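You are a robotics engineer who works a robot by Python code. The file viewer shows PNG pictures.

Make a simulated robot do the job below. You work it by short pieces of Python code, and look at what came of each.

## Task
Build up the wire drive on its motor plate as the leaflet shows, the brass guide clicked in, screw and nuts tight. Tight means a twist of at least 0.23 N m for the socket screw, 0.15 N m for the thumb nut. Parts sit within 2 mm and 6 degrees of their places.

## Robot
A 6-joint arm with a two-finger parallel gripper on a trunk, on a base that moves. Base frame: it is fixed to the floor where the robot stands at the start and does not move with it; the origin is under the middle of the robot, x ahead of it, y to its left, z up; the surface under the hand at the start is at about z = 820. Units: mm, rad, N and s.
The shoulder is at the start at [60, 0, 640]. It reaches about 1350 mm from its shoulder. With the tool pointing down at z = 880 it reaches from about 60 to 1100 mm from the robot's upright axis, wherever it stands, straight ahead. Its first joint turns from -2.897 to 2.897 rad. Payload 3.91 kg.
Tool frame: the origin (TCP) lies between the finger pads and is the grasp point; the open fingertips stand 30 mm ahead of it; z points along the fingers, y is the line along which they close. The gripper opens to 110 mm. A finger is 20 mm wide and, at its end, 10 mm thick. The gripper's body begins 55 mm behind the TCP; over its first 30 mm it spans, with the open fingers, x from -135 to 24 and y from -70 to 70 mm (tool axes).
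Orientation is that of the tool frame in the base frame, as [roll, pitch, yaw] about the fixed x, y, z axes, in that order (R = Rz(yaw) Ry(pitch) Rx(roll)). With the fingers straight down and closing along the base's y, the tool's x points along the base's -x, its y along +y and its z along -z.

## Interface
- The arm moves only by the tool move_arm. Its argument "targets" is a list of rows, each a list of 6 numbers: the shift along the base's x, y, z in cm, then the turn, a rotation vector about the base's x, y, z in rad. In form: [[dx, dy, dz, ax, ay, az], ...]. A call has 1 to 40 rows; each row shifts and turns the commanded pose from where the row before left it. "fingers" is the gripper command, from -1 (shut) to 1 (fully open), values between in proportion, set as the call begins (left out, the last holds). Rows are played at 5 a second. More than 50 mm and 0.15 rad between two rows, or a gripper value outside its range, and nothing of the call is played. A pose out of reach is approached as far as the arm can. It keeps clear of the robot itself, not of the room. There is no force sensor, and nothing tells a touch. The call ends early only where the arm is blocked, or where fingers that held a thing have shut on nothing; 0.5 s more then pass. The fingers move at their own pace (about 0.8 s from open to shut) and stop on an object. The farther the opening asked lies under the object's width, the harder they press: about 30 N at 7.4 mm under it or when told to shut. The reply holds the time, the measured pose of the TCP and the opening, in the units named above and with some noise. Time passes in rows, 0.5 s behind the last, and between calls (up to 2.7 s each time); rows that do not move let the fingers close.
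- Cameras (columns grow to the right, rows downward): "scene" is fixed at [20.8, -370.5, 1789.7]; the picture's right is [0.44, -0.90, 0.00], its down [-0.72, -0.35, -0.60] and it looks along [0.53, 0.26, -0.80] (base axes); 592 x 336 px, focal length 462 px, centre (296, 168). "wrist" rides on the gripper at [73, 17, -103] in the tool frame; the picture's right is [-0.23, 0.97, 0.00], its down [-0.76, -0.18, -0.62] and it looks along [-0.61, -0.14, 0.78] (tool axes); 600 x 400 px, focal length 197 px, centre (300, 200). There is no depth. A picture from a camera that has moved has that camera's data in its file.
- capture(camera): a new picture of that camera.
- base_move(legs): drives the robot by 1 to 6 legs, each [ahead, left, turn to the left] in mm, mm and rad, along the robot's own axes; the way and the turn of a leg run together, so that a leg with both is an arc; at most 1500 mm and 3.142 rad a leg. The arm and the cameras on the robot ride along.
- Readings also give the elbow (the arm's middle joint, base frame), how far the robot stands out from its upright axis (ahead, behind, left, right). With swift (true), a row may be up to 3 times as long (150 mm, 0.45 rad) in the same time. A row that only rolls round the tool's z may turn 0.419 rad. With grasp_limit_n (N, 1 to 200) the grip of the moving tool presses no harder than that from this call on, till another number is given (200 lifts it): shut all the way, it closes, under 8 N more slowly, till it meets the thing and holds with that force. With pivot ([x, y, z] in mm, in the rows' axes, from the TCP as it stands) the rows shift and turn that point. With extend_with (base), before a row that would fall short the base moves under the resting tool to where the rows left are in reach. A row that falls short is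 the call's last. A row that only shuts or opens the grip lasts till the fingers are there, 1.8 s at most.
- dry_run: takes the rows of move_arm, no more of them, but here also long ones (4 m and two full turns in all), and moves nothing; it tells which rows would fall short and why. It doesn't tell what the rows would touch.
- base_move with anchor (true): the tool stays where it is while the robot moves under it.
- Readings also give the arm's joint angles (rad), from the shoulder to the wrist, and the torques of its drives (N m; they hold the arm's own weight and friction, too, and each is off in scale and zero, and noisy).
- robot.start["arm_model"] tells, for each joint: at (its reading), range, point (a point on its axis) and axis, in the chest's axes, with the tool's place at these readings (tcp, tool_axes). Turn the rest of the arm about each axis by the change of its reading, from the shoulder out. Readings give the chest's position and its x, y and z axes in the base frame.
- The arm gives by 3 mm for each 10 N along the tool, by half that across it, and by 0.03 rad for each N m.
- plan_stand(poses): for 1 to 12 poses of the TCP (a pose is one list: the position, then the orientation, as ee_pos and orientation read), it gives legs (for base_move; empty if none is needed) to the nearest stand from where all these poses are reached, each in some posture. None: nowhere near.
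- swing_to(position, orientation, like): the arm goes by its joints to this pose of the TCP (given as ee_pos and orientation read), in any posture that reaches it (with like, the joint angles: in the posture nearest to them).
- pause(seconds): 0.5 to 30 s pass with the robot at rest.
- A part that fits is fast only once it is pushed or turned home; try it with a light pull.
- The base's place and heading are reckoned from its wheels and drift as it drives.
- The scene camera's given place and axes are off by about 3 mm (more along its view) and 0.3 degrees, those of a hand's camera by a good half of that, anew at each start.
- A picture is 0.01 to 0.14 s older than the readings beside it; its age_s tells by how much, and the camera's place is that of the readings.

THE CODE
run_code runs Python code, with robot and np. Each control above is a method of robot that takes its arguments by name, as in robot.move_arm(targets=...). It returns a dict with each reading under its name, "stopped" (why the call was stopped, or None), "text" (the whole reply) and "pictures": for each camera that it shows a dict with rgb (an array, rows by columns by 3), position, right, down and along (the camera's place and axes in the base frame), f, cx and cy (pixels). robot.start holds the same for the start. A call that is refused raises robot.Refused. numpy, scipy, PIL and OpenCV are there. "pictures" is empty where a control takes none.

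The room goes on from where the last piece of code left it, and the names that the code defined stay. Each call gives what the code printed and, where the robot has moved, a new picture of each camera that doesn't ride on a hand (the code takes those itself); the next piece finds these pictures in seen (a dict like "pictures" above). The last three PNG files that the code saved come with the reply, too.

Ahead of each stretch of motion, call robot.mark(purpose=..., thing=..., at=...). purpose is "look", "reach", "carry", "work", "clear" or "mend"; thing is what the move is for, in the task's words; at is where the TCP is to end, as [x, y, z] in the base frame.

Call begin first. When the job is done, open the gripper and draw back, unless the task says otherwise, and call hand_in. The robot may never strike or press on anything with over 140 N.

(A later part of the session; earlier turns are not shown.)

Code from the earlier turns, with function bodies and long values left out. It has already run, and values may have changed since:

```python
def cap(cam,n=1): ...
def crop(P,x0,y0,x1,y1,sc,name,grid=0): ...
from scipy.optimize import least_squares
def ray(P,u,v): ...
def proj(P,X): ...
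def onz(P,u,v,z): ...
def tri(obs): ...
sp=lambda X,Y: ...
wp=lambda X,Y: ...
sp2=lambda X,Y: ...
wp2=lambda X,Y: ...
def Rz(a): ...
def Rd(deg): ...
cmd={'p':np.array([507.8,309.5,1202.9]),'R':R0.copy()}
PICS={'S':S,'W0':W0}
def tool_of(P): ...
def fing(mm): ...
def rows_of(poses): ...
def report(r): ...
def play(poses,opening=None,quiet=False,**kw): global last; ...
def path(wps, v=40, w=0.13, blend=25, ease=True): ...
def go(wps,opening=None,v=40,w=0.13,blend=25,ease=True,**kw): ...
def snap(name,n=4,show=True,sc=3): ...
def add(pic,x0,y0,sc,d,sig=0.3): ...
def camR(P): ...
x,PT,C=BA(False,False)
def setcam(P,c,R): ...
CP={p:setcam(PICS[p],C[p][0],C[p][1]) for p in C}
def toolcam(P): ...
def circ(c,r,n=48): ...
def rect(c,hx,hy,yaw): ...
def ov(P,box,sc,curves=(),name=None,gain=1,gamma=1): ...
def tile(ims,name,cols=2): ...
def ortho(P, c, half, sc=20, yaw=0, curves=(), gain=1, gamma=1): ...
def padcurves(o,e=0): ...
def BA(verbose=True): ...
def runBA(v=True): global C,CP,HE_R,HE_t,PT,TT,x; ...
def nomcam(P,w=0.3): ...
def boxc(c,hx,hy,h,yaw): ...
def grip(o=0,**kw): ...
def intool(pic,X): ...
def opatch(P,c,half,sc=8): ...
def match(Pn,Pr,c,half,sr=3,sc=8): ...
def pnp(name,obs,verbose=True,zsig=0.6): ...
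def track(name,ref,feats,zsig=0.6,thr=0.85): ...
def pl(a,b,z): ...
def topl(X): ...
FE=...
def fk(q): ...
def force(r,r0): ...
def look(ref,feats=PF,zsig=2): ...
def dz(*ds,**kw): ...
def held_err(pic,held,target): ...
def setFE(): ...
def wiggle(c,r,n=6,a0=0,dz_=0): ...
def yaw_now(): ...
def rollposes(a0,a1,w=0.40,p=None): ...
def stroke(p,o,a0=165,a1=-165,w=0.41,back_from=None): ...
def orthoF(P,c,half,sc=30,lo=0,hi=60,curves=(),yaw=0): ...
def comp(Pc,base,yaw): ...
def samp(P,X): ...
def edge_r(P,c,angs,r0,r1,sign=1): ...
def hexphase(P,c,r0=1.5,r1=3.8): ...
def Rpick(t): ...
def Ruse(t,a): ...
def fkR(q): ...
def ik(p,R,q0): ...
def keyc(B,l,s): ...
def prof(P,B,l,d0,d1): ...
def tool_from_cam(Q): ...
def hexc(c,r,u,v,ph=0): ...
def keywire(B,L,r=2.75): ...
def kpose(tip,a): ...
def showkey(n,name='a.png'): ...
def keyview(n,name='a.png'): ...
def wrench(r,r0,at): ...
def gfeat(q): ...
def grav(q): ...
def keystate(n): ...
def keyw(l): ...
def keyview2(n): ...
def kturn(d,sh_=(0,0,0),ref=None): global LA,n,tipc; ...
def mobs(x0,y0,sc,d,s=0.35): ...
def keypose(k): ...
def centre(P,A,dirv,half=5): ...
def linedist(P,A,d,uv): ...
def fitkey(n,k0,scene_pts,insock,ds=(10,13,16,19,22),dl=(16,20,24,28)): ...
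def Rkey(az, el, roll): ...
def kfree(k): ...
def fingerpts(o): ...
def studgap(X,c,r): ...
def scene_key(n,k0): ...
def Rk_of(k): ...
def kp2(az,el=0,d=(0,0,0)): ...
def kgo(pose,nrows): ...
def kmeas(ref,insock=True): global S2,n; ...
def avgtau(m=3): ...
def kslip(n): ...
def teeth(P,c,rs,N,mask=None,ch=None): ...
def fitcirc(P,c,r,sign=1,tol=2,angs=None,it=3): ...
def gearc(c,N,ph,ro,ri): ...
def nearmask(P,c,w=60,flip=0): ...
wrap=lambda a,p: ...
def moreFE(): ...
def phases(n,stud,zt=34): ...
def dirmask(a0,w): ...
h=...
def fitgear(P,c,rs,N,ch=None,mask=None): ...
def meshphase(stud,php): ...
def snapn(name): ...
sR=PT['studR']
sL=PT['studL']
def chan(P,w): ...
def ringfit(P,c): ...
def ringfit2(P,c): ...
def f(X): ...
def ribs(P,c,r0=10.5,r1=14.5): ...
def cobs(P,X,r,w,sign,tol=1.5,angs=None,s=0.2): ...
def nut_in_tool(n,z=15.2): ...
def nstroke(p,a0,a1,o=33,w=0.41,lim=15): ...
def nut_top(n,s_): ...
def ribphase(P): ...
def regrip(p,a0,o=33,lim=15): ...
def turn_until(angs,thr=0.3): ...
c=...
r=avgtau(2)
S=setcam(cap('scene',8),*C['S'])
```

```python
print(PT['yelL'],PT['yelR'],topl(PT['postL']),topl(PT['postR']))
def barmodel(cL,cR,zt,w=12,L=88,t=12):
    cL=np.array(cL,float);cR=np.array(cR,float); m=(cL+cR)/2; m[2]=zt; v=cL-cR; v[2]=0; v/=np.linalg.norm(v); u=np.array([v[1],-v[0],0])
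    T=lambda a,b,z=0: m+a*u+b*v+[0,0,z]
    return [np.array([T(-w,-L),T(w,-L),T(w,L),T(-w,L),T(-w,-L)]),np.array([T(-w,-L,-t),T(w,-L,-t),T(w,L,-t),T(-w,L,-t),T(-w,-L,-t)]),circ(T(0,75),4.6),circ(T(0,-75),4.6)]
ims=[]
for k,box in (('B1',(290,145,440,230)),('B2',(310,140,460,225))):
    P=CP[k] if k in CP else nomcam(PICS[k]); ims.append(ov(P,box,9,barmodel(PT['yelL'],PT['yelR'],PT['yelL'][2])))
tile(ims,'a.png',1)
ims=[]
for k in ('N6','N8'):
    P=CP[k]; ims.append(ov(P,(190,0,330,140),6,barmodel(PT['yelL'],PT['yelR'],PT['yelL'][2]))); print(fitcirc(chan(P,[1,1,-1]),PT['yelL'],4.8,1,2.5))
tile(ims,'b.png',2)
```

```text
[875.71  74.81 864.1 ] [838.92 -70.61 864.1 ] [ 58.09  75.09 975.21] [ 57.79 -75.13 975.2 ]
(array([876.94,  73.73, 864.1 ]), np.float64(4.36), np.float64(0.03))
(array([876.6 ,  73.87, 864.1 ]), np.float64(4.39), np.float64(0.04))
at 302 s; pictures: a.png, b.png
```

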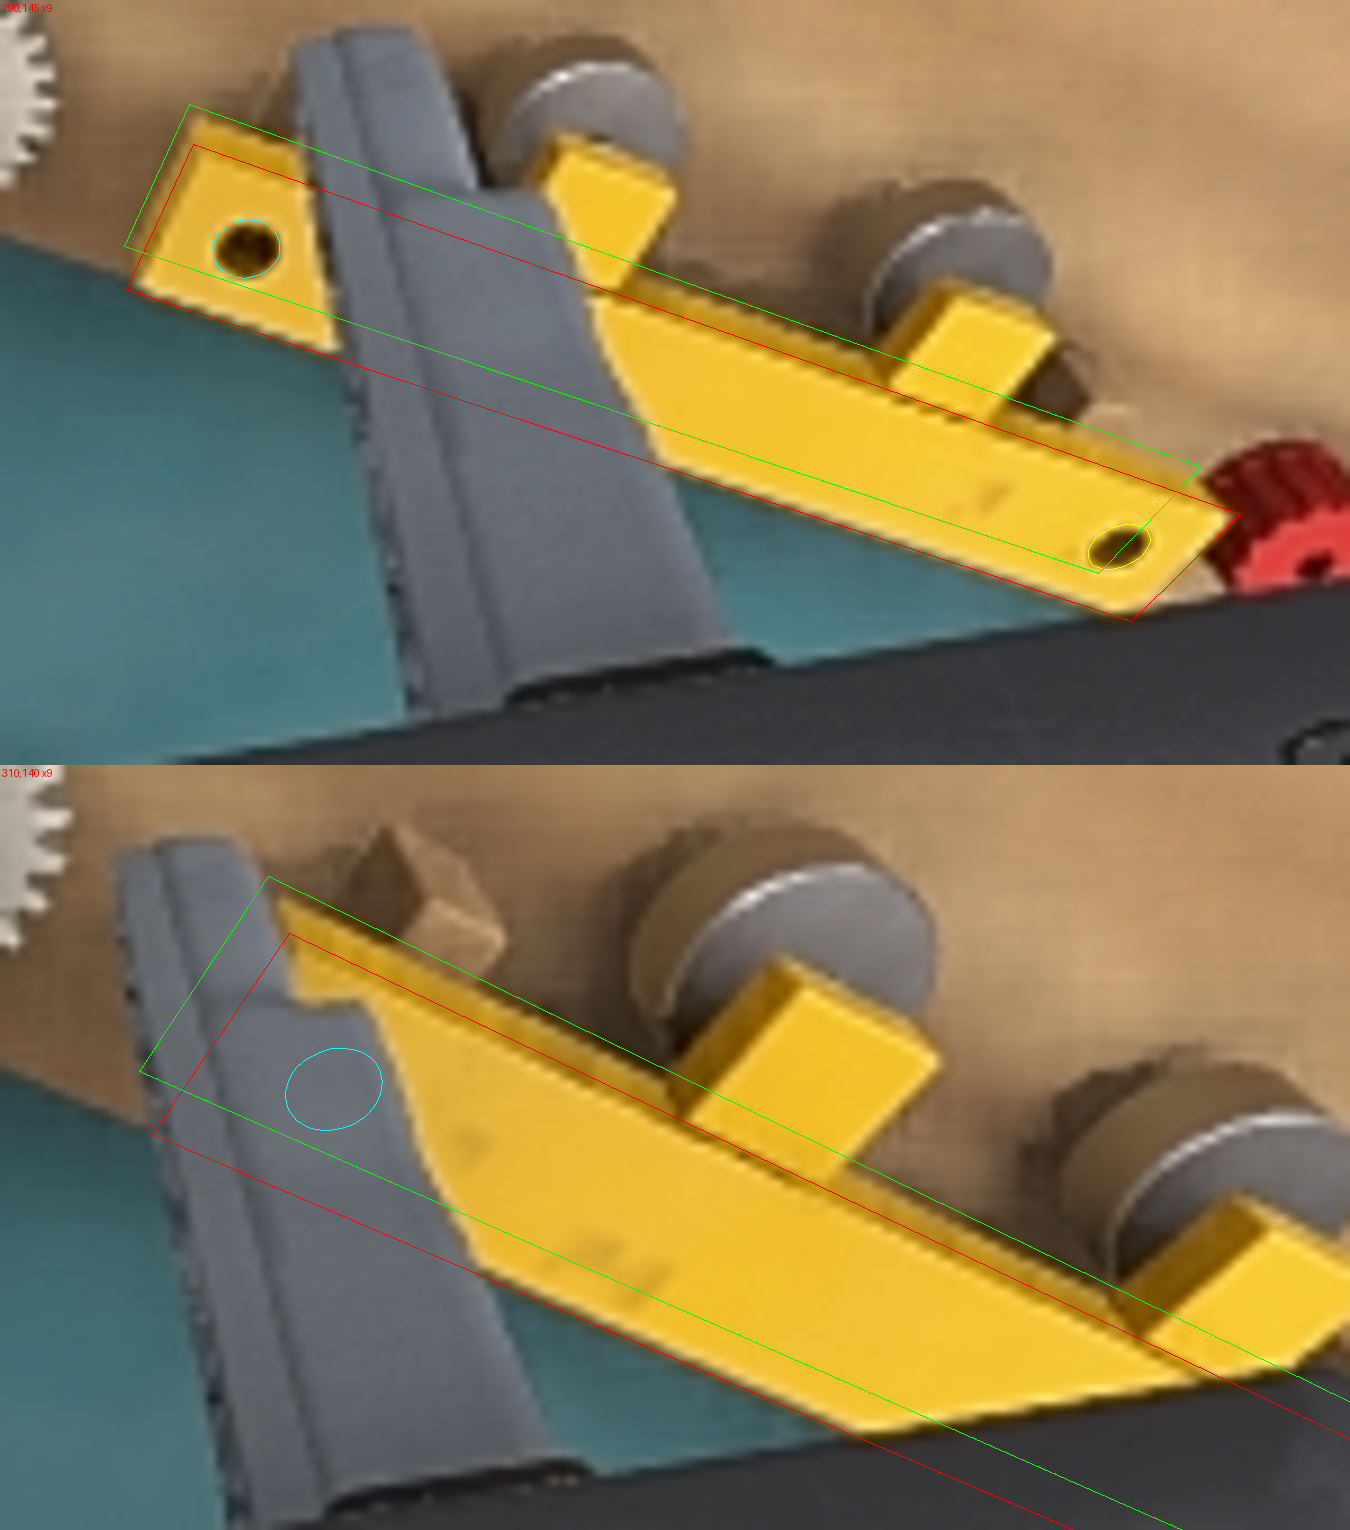

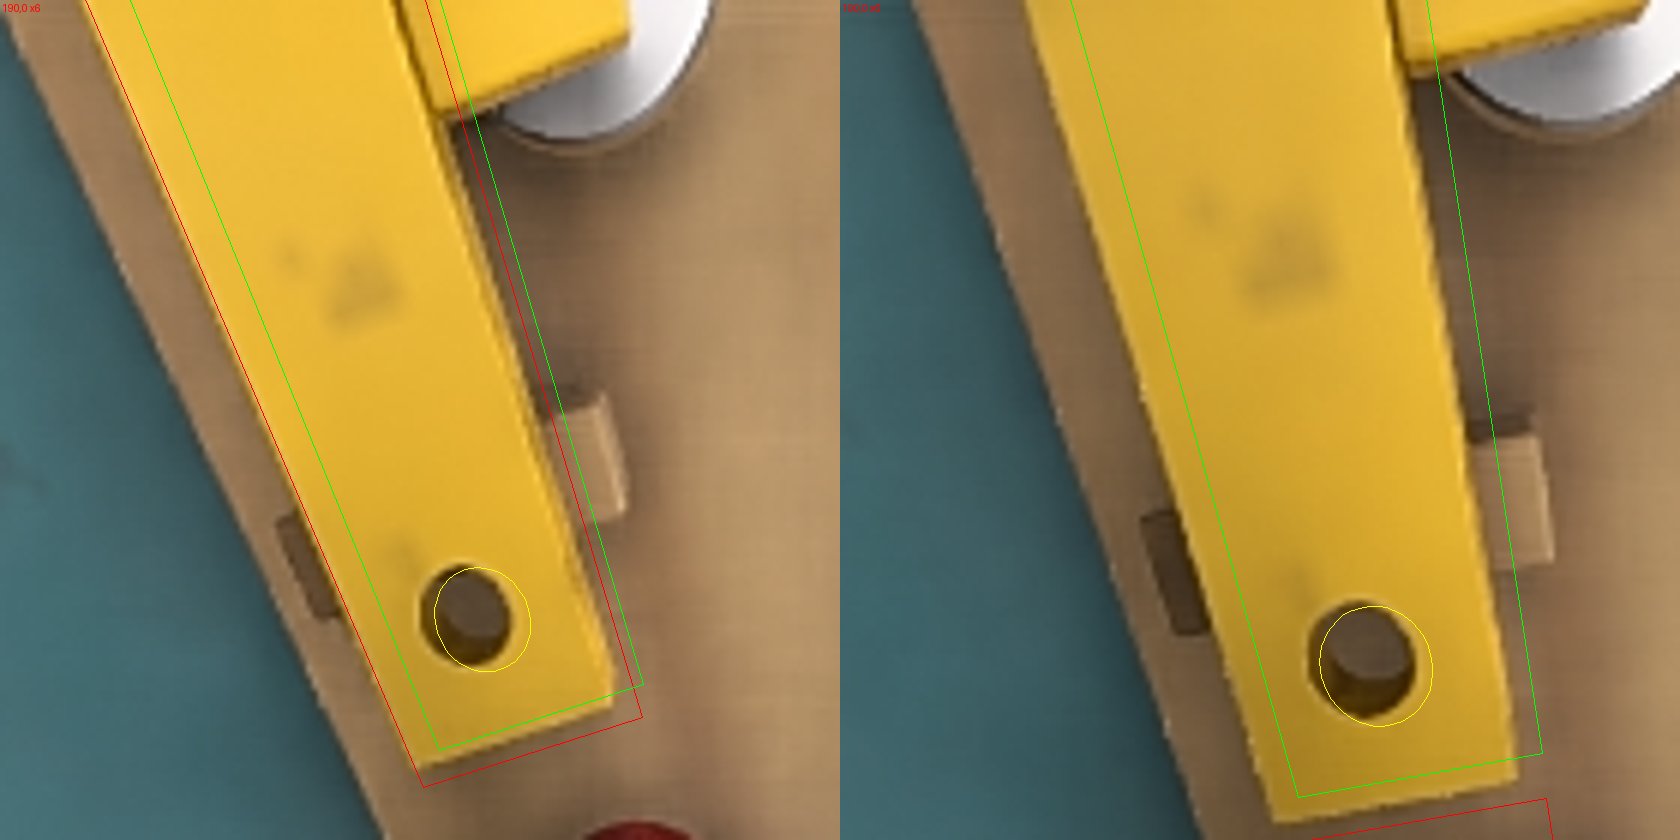

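```python
robot.mark(purpose='clear',thing='thumb nut',at=[518.2,29.8,1035])
grip(36,quiet=True); snapn('Y0'); print(ribphase(PICS['Y0']))
robot.mark(purpose='reach',thing='pressure arm',at=[857.7,1.2,880])
go([([518.25,29.8,1040],Rd(-79)),([660,18,1040],Rd(-90)),([850,1.5,975],Rd(-104.2)),([857.9,1.0,926],Rd(-104.2))],w=0.14,blend=28)
snapn('Y1'); P=CP['Y1']
hL=fitcirc(chan(P,[1,1,-1]),PT['yelL'],4.4,1,3); hR=fitcirc(chan(P,[1,1,-1]),PT['yelR'],4.4,1,3); print(hL,hR,intool('Y1',hL[0]),intool('Y1',hR[0]))
ov(P,(170,0,430,250),5,barmodel(hL[0],hR[0],864.1,11,86,10),name='a.png')
```

```text
Y0 cam tcp-cmd [-1.18  1.25  1.06] drot [ -0.81  -0.78 -11.33]
(np.float64(-7.3), np.float64(0.36))
t 305.6 cmd [857.9   1.  926. ] ee-cmd [-0.9  2.1  0.4] drot(mrad) [ 2.58  2.01 -7.96] open 35.6 stop None
   q [-0.003, 0.346, 0.0, 1.393, 0.002, 1.398, 1.831] tau [0.99, -32.3, 0.52, -17.76, -0.49, -0.08, 0.07]
Y1 cam tcp-cmd [-1.23  1.42  1.28] drot [ 0.93  1.29 -9.17]
(array([876.46,  73.63, 864.1 ]), np.float64(4.33), np.float64(0.04)) (array([840.28, -71.23, 864.1 ]), np.float64(4.05), np.float64(0.12)) [74.62  0.35 62.31] [-74.68   1.48  62.26]
at 306 s; pictures: scene, a.png
```

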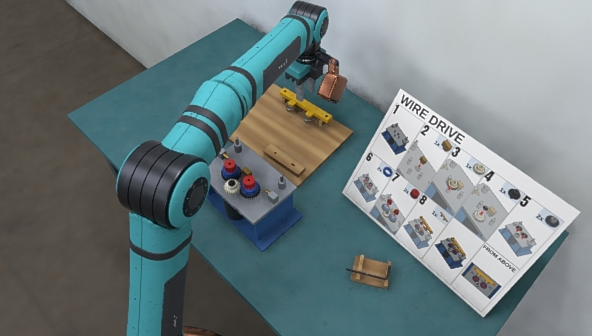

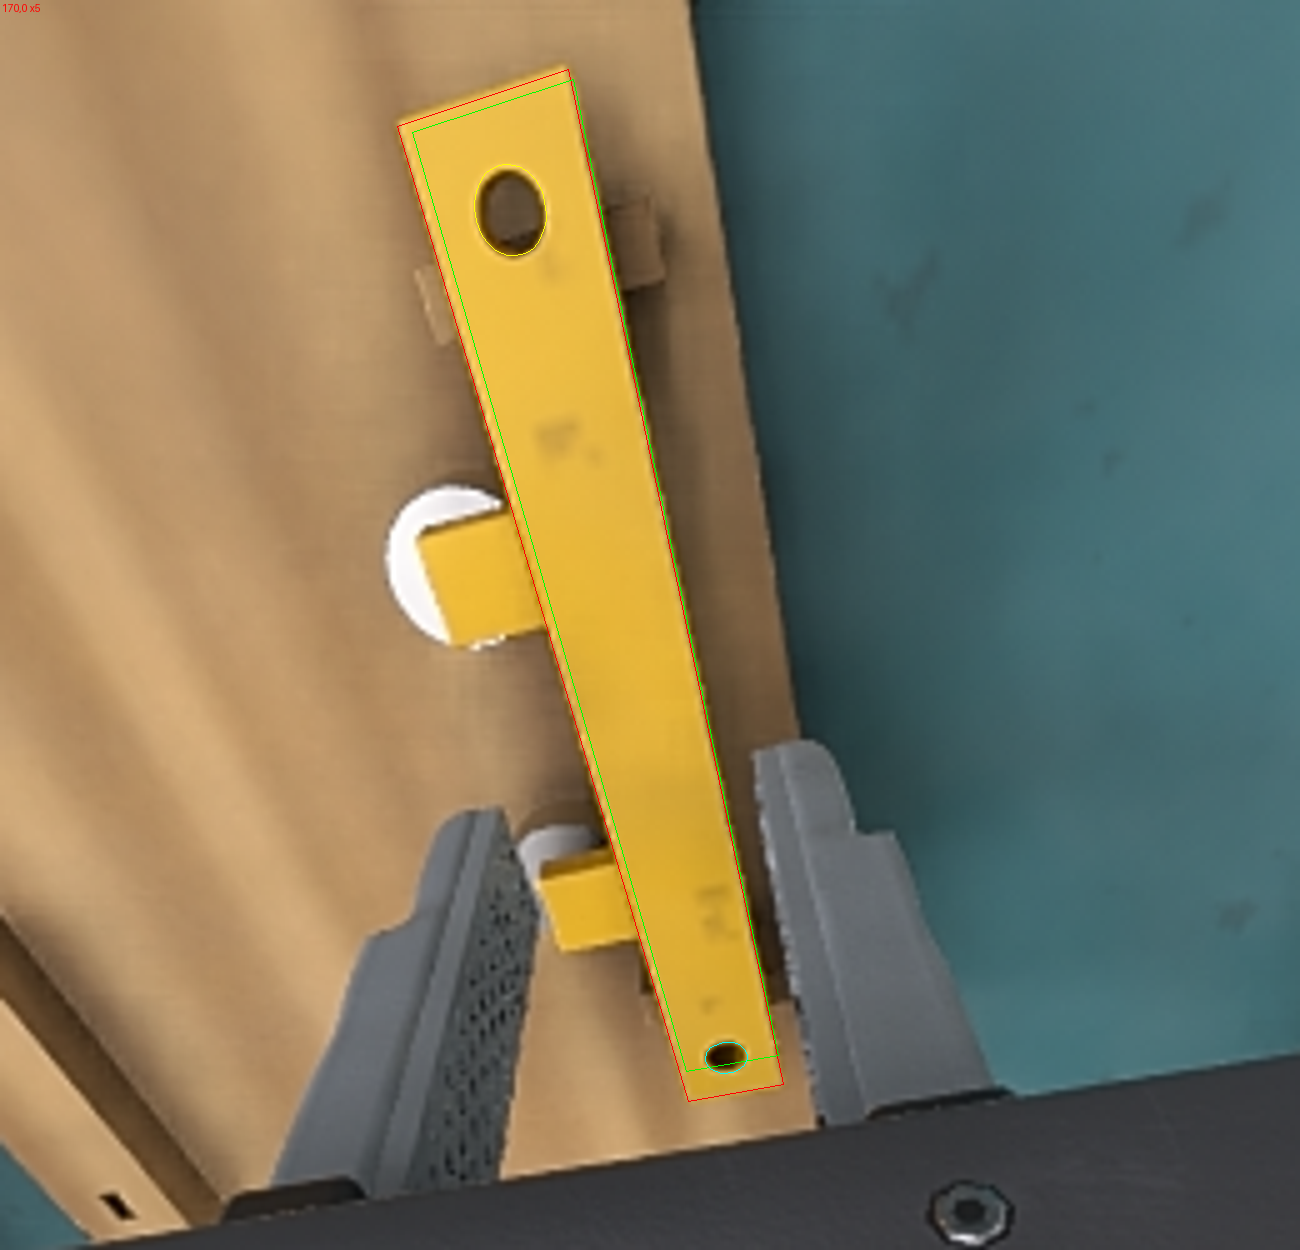

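```python
go([([858.55,0.7,880],Rd(-103.75))],opening=32)
snapn('Y2'); P=CP['Y2']
hL=fitcirc(chan(P,[1,1,-1]),hL[0],4.4,1,3); print(hL,intool('Y2',hL[0]))
if abs(intool('Y2',hL[0])[1])<1.3:
    grip(0); snapn('Y3'); P=CP['Y3']
    hL=fitcirc(chan(P,[1,1,-1]),hL[0],4.4,1,3); print(hL,intool('Y3',hL[0]))
ov(P,(170,0,430,250),5,barmodel(hL[0],hR[0],864.1,11,86,10),name='a.png')
```

```text
t 306.7 cmd [858.55   0.7  880.  ] ee-cmd [-0.85  0.8   1.  ] drot(mrad) [ 2.81  3.   -8.81] open 31.6 stop None
   q [-0.002, 0.36, 0.0, 1.459, 0.002, 1.323, 1.82] tau [0.58, -31.13, 0.75, -17.11, -0.38, 0.01, 0.09]
Y2 cam tcp-cmd [-2.07  0.9   1.85] drot [ 1.08  3.46 -7.56]
(array([875.97,  74.13, 864.1 ]), np.float64(4.4), np.float64(0.04)) [75.34 -0.11 16.46]
t 307.2 cmd [858.55   0.7  880.  ] ee-cmd [-1.05  0.8   1.  ] drot(mrad) [ -2.33  -1.06 -10.81] open 21.5 stop None
   q [-0.003, 0.358, 0.0, 1.461, -0.002, 1.318, 1.824] tau [0.3, -31.18, 0.66, -16.52, -0.35, 0.22, 0.05]
Y3 cam tcp-cmd [-0.3   1.56  0.67] drot [-2.71 -0.19 -8.99]
(array([877.01,  74.35, 864.1 ]), np.float64(4.37), np.float64(0.03)) [75.51  0.28 16.01]
at 307 s; pictures: scene, a.png
```

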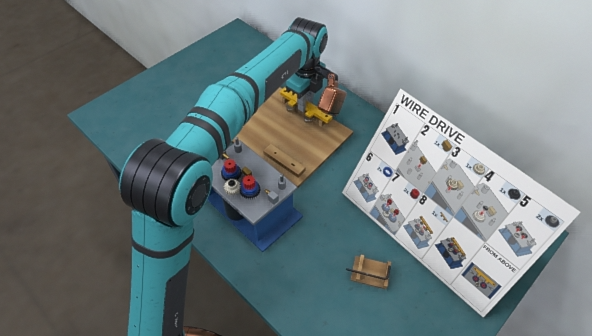

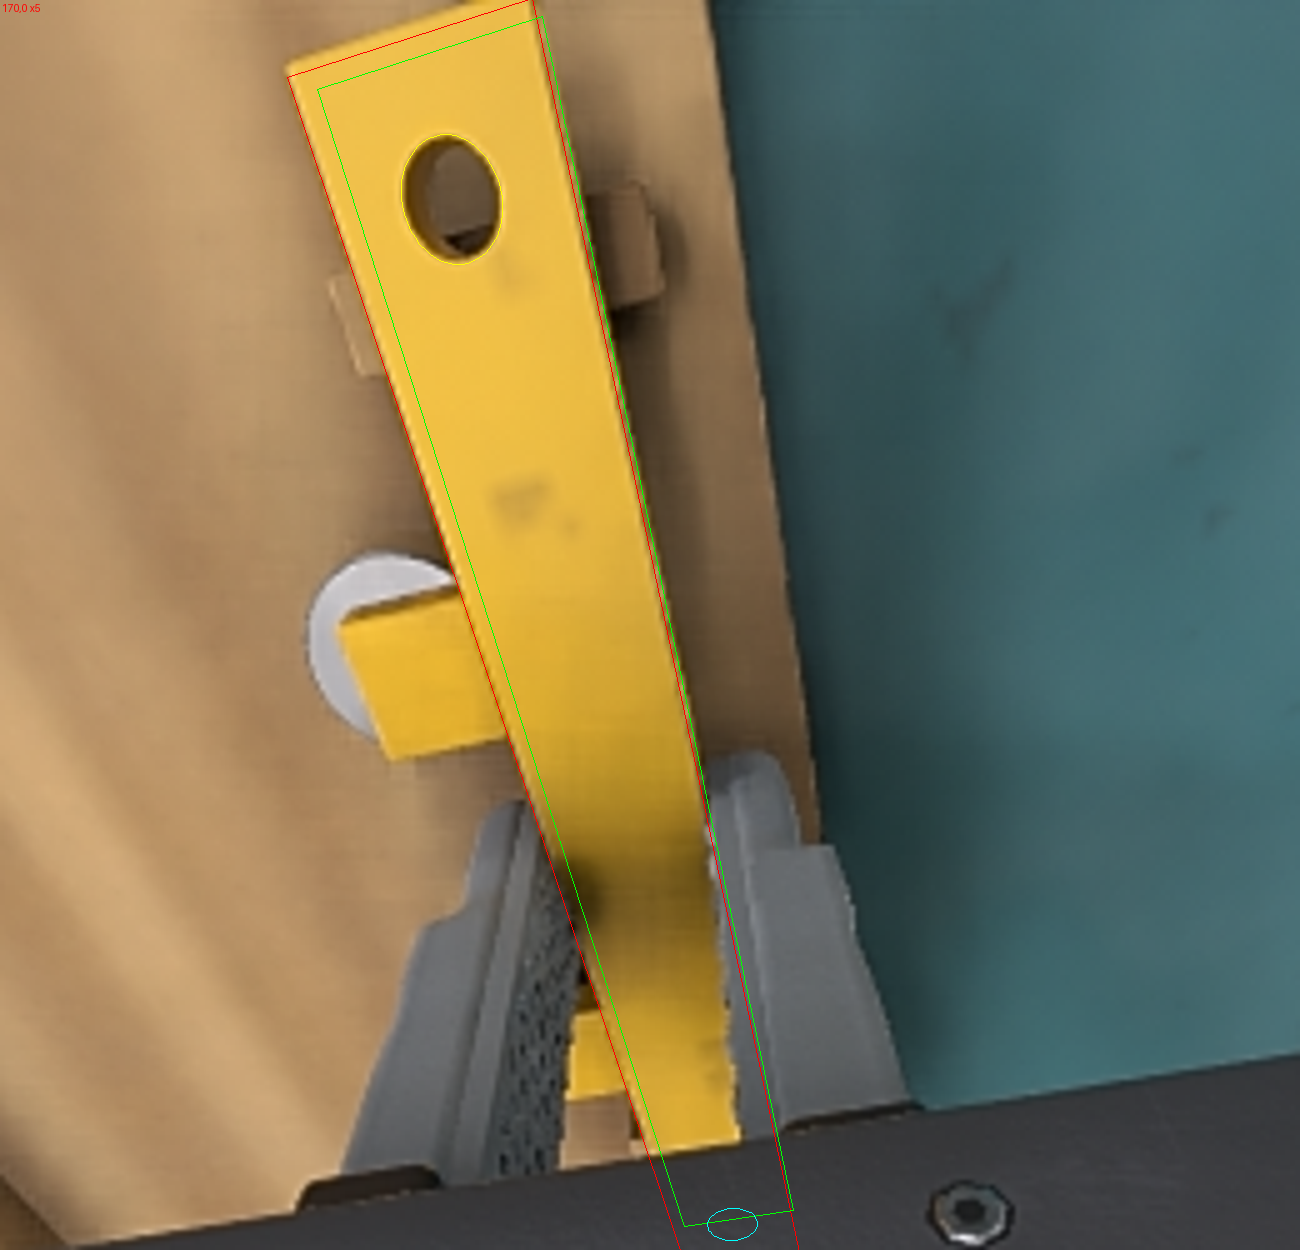

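```python
robot.mark(purpose='carry',thing='pressure arm',at=[561.9,-19.1,980])
go([([858.55,0.7,930],Rd(-103.75)),([700,-12,1042],Rd(-106)),([561.9,-19.1,1042],Rd(-108.45)),([561.9,-19.1,1007],Rd(-108.45))],v=36,blend=25)
free=last
snapn('Y4'); P=CP['Y4']; p,R=TT['Y4']
hL=fitcirc(chan(P,[1,1,-2]),p+R@[75.5,0.28,16],4.4,1,3); print(hL,intool('Y4',hL[0]))
ov(P,(100,0,430,250),4,barmodel(hL[0],p+R@[-74.5,0.2,16],hL[0][2],11,86,10)+[circ(PT['postL'],4),circ([*sL[:2],970.8],3.1),circ([*sR[:2],970.8],3.1)],name='a.png')
S=setcam(cap('scene',8),*C['S']); ov(S,(200,125,310,225),10,[PT['postL'],PT['postR']],name='b.png')
```

```text
t 310.4 cmd [ 561.9  -19.1 1007. ] ee-cmd [-0.6  2.6  0.2] drot(mrad) [-1.69  4.36 -7.79] open 21.5 stop None
   q [0.035, -0.161, 0.0, 1.85, -0.002, 1.456, 1.866] tau [0.87, -12.26, 0.97, -17.98, -0.41, -0.06, 0.09]
Y4 cam tcp-cmd [-2.24 -0.15  1.19] drot [-0.19  4.59 -8.52]
(array([585.76,  52.25, 991.3 ]), np.float64(4.27), np.float64(0.06)) [75.5   0.4  15.99]
at 310 s; pictures: scene, a.png, b.png
```

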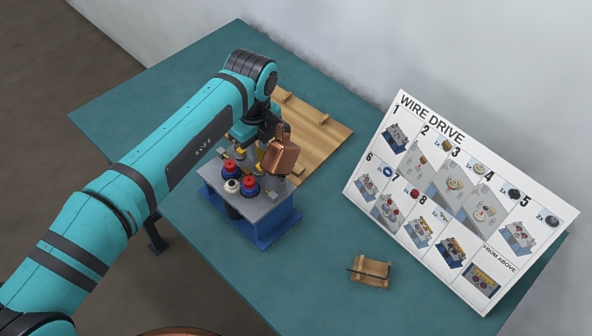

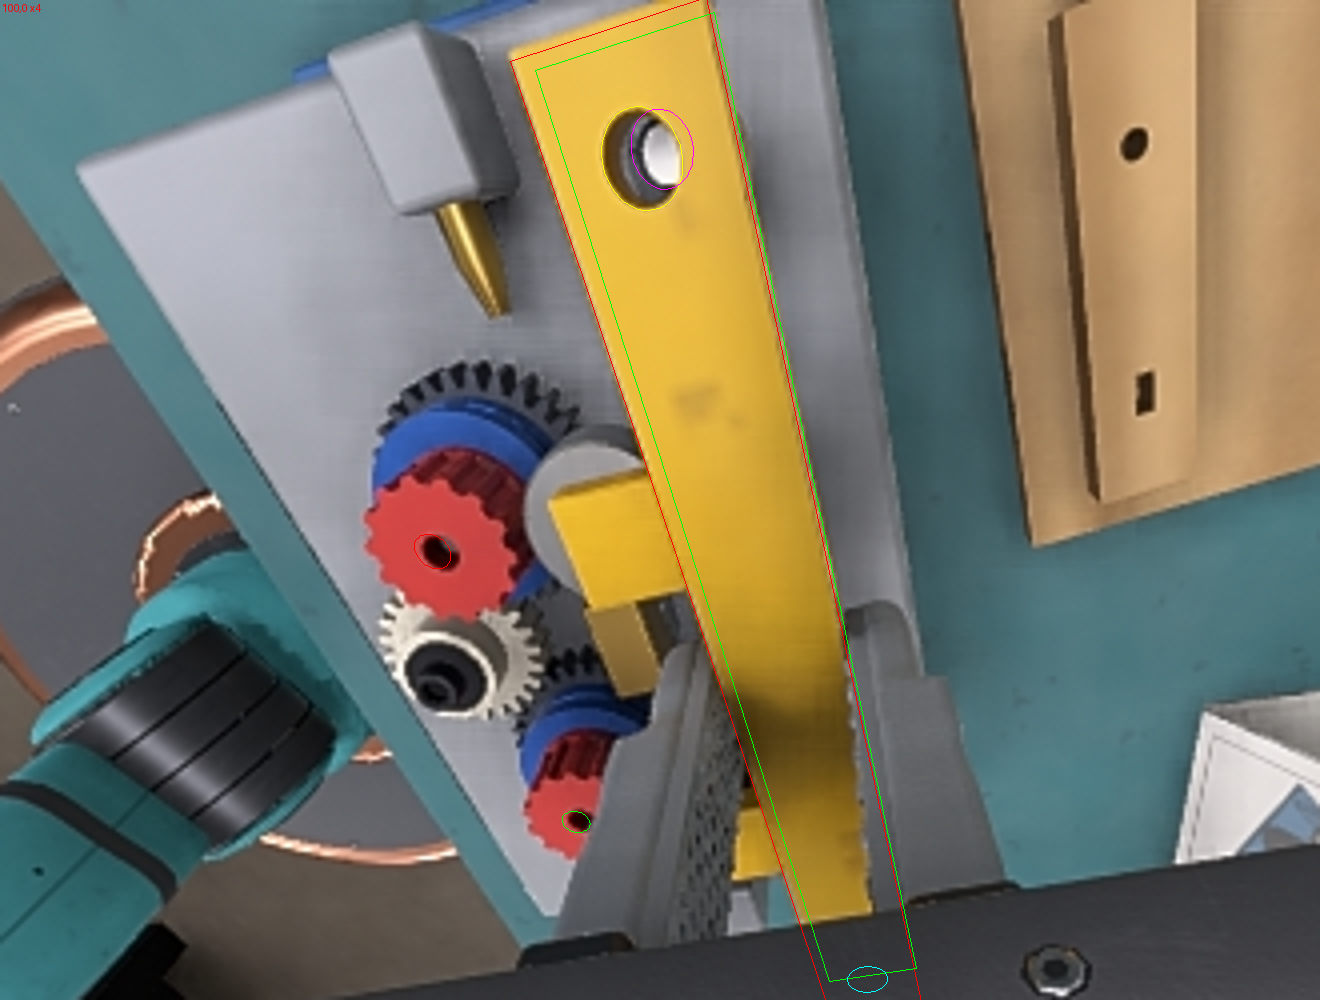

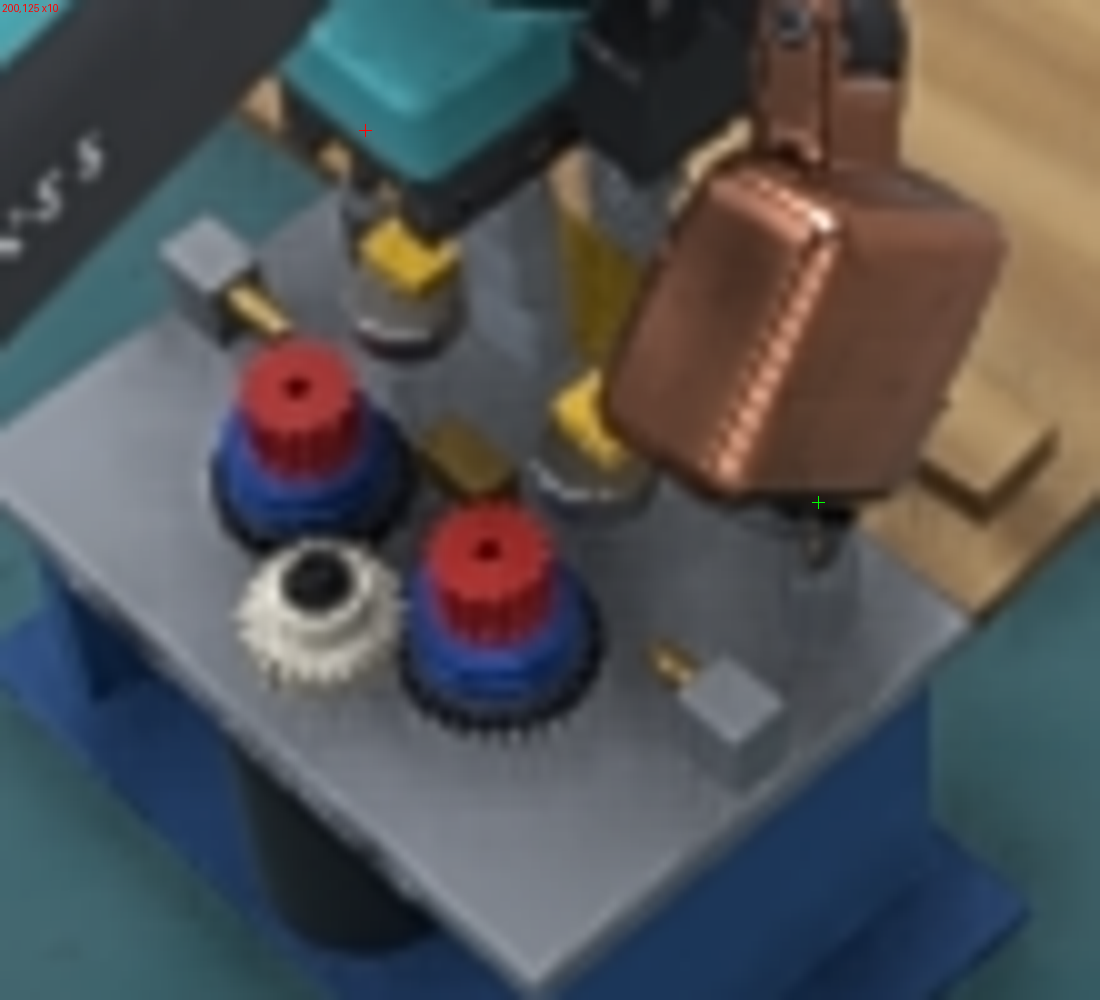

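```python
def edge_line(P,z,a0,bs,sign,w,tol=2.5):
    Q=chan(P,w); out=[]
    for b in bs:
        aa=np.arange(a0-tol,a0+tol,0.02); X=np.array([pl(a,b,z) for a in aa]); v=samp(Q,X); g=sign*np.gradient(v); i=g.argmax()
        ww=np.clip(g-0.4*g[i],0,None)*(np.abs(aa-aa[i])<0.9); out.append(ww@aa/ww.sum())
    out=np.array(out); s=least_squares(lambda k:k[0]+k[1]*np.array(bs)/1000-out,[a0,0],loss='cauchy',f_scale=0.15)
    return np.round(s.x,2),round(np.median(abs(s.fun)),2)
def barcheck(n):
    P=CP[n]; p,R=TT[n]
    h=fitcirc(chan(P,[1,1,-2]),p+R@[75.5,0.3,16],4.4,1,1.5); zt=h[0][2]; a=topl(h[0])[0]
    print('hole',topl(h[0]),h[1:])
    print('bar far',edge_line(P,zt,a+11,np.arange(15,84,2),-1,[1,1,-2]),'near',edge_line(P,zt,a-11,np.r_[np.arange(14,22,1),np.arange(44,84,2)],1,[1,1,-2]))
    print('plate far',edge_line(P,928.7,topl(PT['pFL'])[0],np.arange(-15,85,2),-1,[1,0,0]),'near',edge_line(P,928.7,topl(PT['pNL'])[0],np.arange(-85,90,2),1,[1,0,0]))
    for s_ in (sL,sR):
        c=fitcirc(chan(P,[1,-1,0]),[*s_[:2],970.8],3.1,1,2); print('nut',topl(c[0]),c[1:])
    return h
h=barcheck('Y4'); P=CP['Y4']
c=fitcirc(chan(P,[0,0,1]),[586.2,53,975.2],3.1,-1,1.2,angs=np.arange(70,260,6)); print('post',topl(c[0]),c[1:])
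ov(P,(235,15,290,65),18,[circ(h[0],4.35),circ(h[0]-[0,0,10],4.35),circ(c[0],c[1])],name='a.png')
```

```text
hole [ 57.68  73.96 991.3 ] (np.float64(4.27), np.float64(0.06))
bar far (array([69.11, -2.89]), np.float64(0.06)) near (array([46.97, -3.56]), np.float64(0.01))
plate far (array([83.65, -0.85]), np.float64(0.05)) near (array([-49.88,  -4.93]), np.float64(0.08))
nut [  1.32  31.57 970.8 ] (np.float64(2.93), np.float64(0.07))
Traceback (most recent call last):
  File "code148", line 17, in <module>
    h=barcheck('Y4'); P=CP['Y4']
  File "code148", line 15, in barcheck
    c=fitcirc(chan(P,[1,-1,0]),[*s_[:2],970.8],3.1,1,2); print('nut',topl(c[0]),c[1:])
  File "code90", line 8, in fitcirc
    s=least_squares(lambda k:k[0]*np.cos(a)+k[1]*np.sin(a)+k[2]-rr,[0,0,r],loss='cauchy',f_scale=0.2); c[:2]+=s.x[:2]; r=s.x[2]; tol=1.2
ValueError: Residuals are not finite in the initial point.
at 310 s; pictures: none, as the robot has not moved
```

```python
P=CP['Y4']; p,R=TT['Y4']; h=fitcirc(chan(P,[1,1,-2]),p+R@[75.5,0.3,16],4.4,1,1.5)
print(topl(fitcirc(chan(P,[1,0,0]),[*sR[:2],970.8],3.0,1,1.6,it=1)[0]),topl(sR),topl(sL))
c=fitcirc(chan(P,[0,0,1]),[586.2,53,975.2],3.1,-1,1.2,angs=np.arange(70,260,6)); print('post',topl(c[0]),c[1:])
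ov(P,(235,15,290,65),18,[circ(h[0],4.35),circ(h[0]-[0,0,10],4.35),circ(c[0],c[1])],name='a.png')
```

```text
[  1.08 -31.98 970.8 ] [  0.07 -32.1  964.36] [ -0.07  32.1  964.31]
post [ 58.47  74.5  975.2 ] (np.float64(3.05), np.float64(0.04))
at 310 s; pictures: a.png
```

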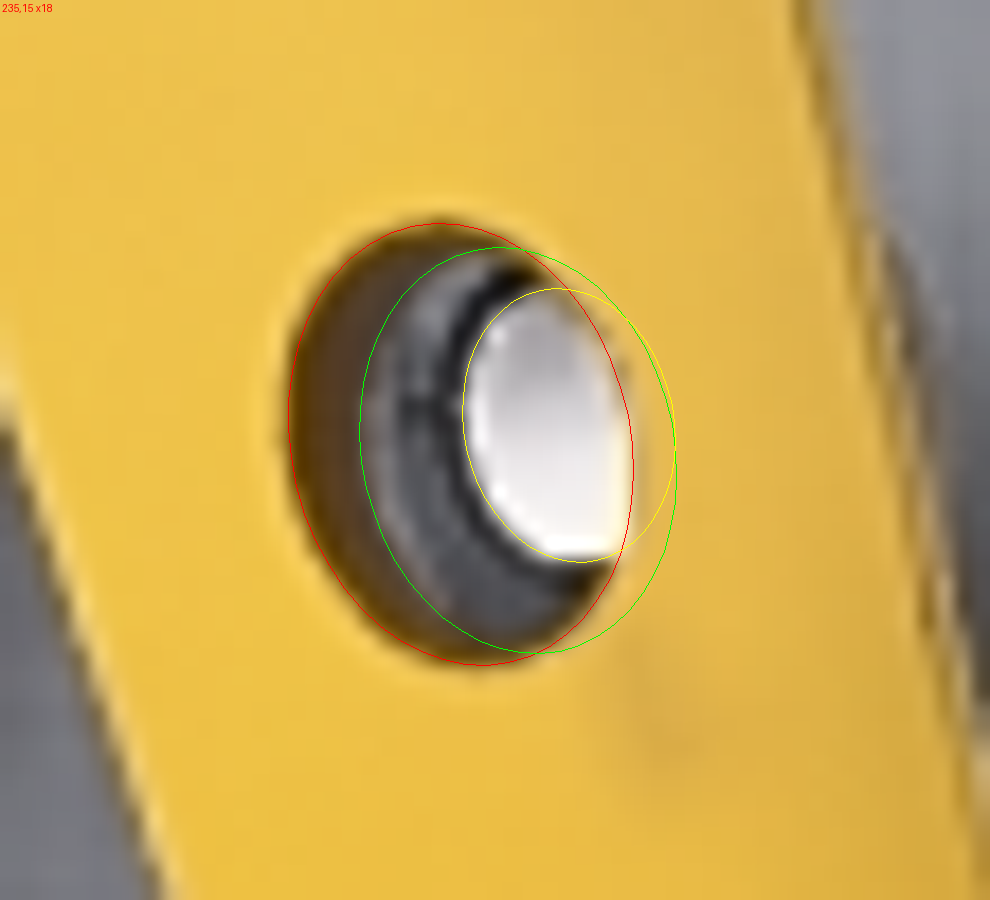

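```python
p=cmd['p'].copy()
play([(p+[0.65,0.25,-2.5],Rd(-108.55)),(p+[0.65,0.25,-4.8],Rd(-108.55))]); print(force(last,free))
def barcheck(n):
    P=CP[n]; p,R=TT[n]
    h=fitcirc(chan(P,[1,1,-2]),p+R@[75.5,0.3,16],4.4,1,1.5); zt=h[0][2]; a=topl(h[0])[0]
    print('hole',topl(h[0]),h[1:],intool(n,h[0]))
    print('bar far',edge_line(P,zt,a+11,np.arange(15,84,2),-1,[1,1,-2]),'near',edge_line(P,zt,a-11,np.r_[np.arange(14,22,1),np.arange(44,84,2)],1,[1,1,-2]))
    print('plate far',edge_line(P,928.7,83.3,np.arange(20,85,2),-1,[1,0,0]),'near',edge_line(P,928.7,-50.3,np.arange(-20,90,2),1,[1,0,0]))
    c=fitcirc(chan(P,[0,0,1]),[586.5,52.7,975.2],3.1,-1,1.2,angs=np.arange(70,260,6)); print('post',topl(c[0]),c[1:],'post-hole',c[0]-h[0])
    for s_ in (sL,sR):
        try: print('nut',topl(fitcirc(chan(P,[1,0,0]),[s_[0]+0.8,s_[1]-0.4,970.8],3.0,1,1.6,it=1)[0]))
        except Exception: pass
    tile([ov(P,(235,15,290,65),12,[circ(h[0],4.35),circ(h[0]-[0,0,10],4.35),circ(c[0],c[1])]),ov(P,(150,0,380,240),3)],'a.png')
    return c[0]-h[0]
snapn('Y5'); e=barcheck('Y5')
```

```text
t 311.5 cmd [ 562.55  -18.85 1002.2 ] ee-cmd [-0.85  0.85 -0.3 ] drot(mrad) [-2.33  2.47 -8.04] open 21.5 stop None
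   q [0.035, -0.161, 0.0, 1.857, -0.002, 1.443, 1.868] tau [-0.3, -13.1, 1.04, -17.9, 0.05, 0.4, 0.19]
[ 1.83 -2.05 -0.7 ]
Y5 cam tcp-cmd [-2.27  0.67  1.29] drot [-2.92  2.54 -8.08]
hole [ 58.21  74.62 986.45] (np.float64(4.24), np.float64(0.04)) [75.49  0.35 15.99]
bar far (array([69.53, -0.1 ]), np.float64(0.07)) near (array([47.46, -2.05]), np.float64(0.01))
plate far (array([83.5 , -3.41]), np.float64(0.06)) near (array([-50.47,  -4.17]), np.float64(0.07))
post [ 58.15  74.72 975.2 ] (np.float64(3.19), np.float64(0.03)) post-hole [ -0.03   0.12 -11.25]
nut [  0.68  31.77 970.8 ]
nut [  0.7  -31.63 970.8 ]
at 311 s; pictures: scene, a.png
```

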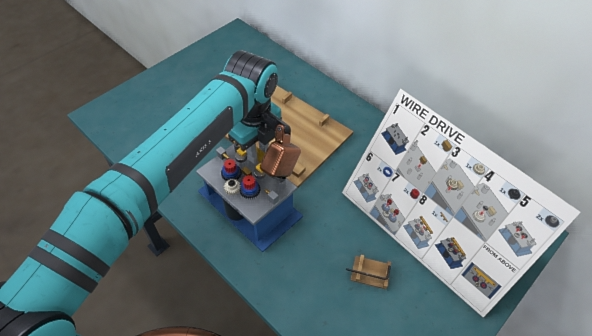

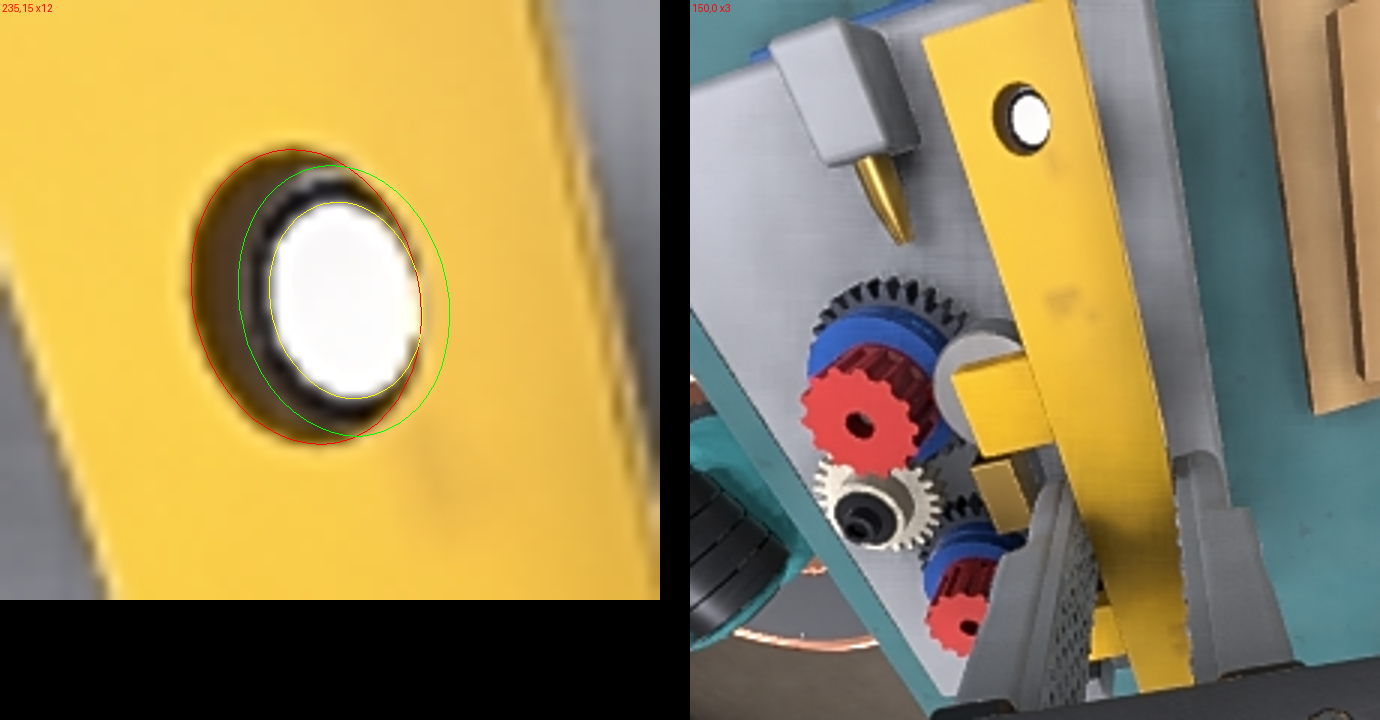

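```python
dz(-2,-4,-5.2)
snapn('Y6'); e=barcheck('Y6')
FE['nutL']=(np.array([*sL[:2],970.8]),12); FE['nutR']=(np.array([*sR[:2],970.8]),8)
PF10=['BL','nozL','pNL','nutL','head','nutR']
track('Y6','Y5',PF10,2.0); print(TT['Y6'][0],TT['Y5'][0])
```

```text
t 312.3 cmd [562.55 -18.85 997.  ] ee-cmd [-0.45  1.65  0.3 ] drot(mrad) [-4.22  3.12 -8.04] open 21.5 stop None
   q [0.033, -0.159, 0.0, 1.866, -0.003, 1.436, 1.871] tau [0.15, -11.77, 0.89, -17.2, 0.0, 0.39, 0.31]
   F [ 1.73 -1.75  0.82]
Y6 cam tcp-cmd [-1.21  0.75  2.04] drot [-5.25  2.73 -8.39]
hole [ 58.38  74.76 981.4 ] (np.float64(4.23), np.float64(0.03)) [75.53  0.2  15.99]
bar far (array([69.92, -2.64]), np.float64(0.05)) near (array([47.66, -1.12]), np.float64(0.02))
plate far (array([83.75, -6.42]), np.float64(0.08)) near (array([-49.99,  -5.85]), np.float64(0.06))
post [ 58.26  74.37 975.2 ] (np.float64(3.16), np.float64(0.05)) post-hole [-0.24 -0.33 -6.2 ]
nut [  1.11  31.38 970.8 ]
nut [  1.32 -31.87 970.8 ]
Y6 seen-cmd [-0.32  0.74  1.18 -4.04  1.81 -4.93] res [-0.3 -0.5  0.2  0.2 -0.3  0.6 -0.5 -0.2  1.1 -0.3]
   BL:0.00 nozL:0.99 pNL:1.00 nutL:0.97 head:0.98 nutR:0.98
[562.23 -18.11 998.18] [ 561.87  -18.65 1002.59]
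at 312 s; pictures: scene, a.png
```

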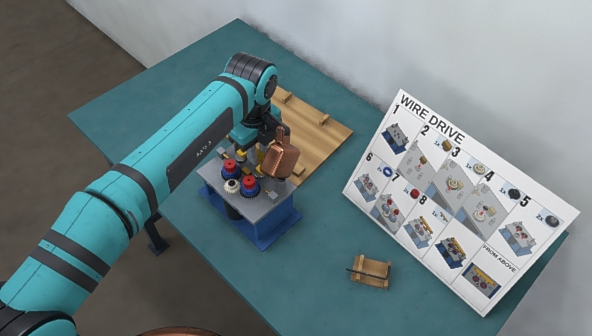

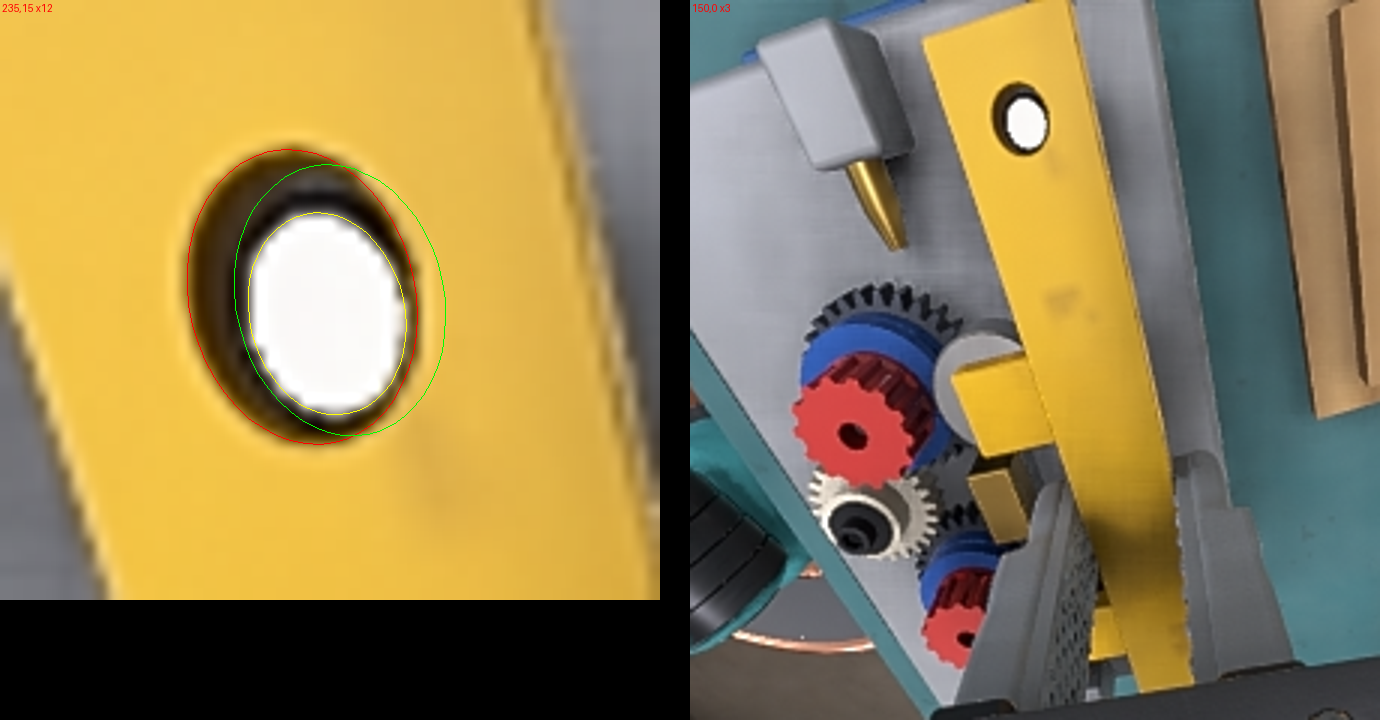

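```python
p=cmd['p']+[0,-0.25,0]; R=Rd(-108.3)
play([(p+[0,0,d],R) for d in (-3,-6.5,-9)]); F=force(last,free); print(F)
PF10=['nozL','pNL','nutL','head','nutR']
n=look('Y5',PF10,2.0); print(TT[n][0])
if F[2]<3:
    p=cmd['p'].copy(); play([(p+[0,0,d],R) for d in (-3.5,-7,-9.5,-11)]); F=force(last,free); print(F)
    n=look(n,PF10,2.0); print(TT[n][0])
P=CP[n]; p,R=TT[n]; h=fitcirc(chan(P,[1,1,-2]),p+R@[75.5,0.3,16],4.4,1,1.5); print(h,intool(n,h[0]))
ov(P,(130,0,400,240),5,name='a.png')
S=setcam(cap('scene',8),*C['S']); ov(S,(200,125,310,225),10,[PT['postL'],PT['postR']],name='b.png')
```

```text
t 313.3 cmd [562.55 -19.1  988.  ] ee-cmd [-0.95  1.3   0.8 ] drot(mrad) [ -3.28   2.79 -12.4 ] open 21.5 stop None
   q [0.033, -0.159, 0.0, 1.881, -0.003, 1.419, 1.869] tau [1.0, -12.78, 0.86, -17.94, -0.39, 0.33, 0.11]
[ 1.59 -0.1  -0.61]
L77 seen-cmd [-0.49  0.8   0.59 -4.14  2.56 -8.33] res [-0.1 -0.2  0.2  0.  -0.5  0.3 -0.6 -0.1  1.3 -0.1]
   nozL:0.99 pNL:0.99 nutL:0.95 head:0.95 nutR:0.97
[562.06 -18.3  988.59]
t 314.1 cmd [562.55 -19.1  977.  ] ee-cmd [-0.05  2.7   6.4 ] drot(mrad) [ -1.38   2.15 -13.4 ] open 21.5 stop None
   q [0.035, -0.157, 0.0, 1.892, -0.002, 1.407, 1.868] tau [2.03, -8.13, 0.68, -13.24, -0.74, -0.03, -0.16]
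[0.18 1.5  8.55]
L78 seen-cmd [-0.56  0.63  5.89 -1.77  1.89 -8.73] res [-0.  -0.3 -0.3  0.3  0.2  0.7 -0.  -0.5  0.  -0.2]
   nozL:0.99 pNL:0.97 nutL:0.97 head:0.98 nutR:0.99
[561.99 -18.47 982.89]
(array([585.68,  53.45, 966.71]), np.float64(4.45), np.float64(0.06)) [75.75 -0.73 16.  ]
at 314 s; pictures: scene, a.png, b.png
```

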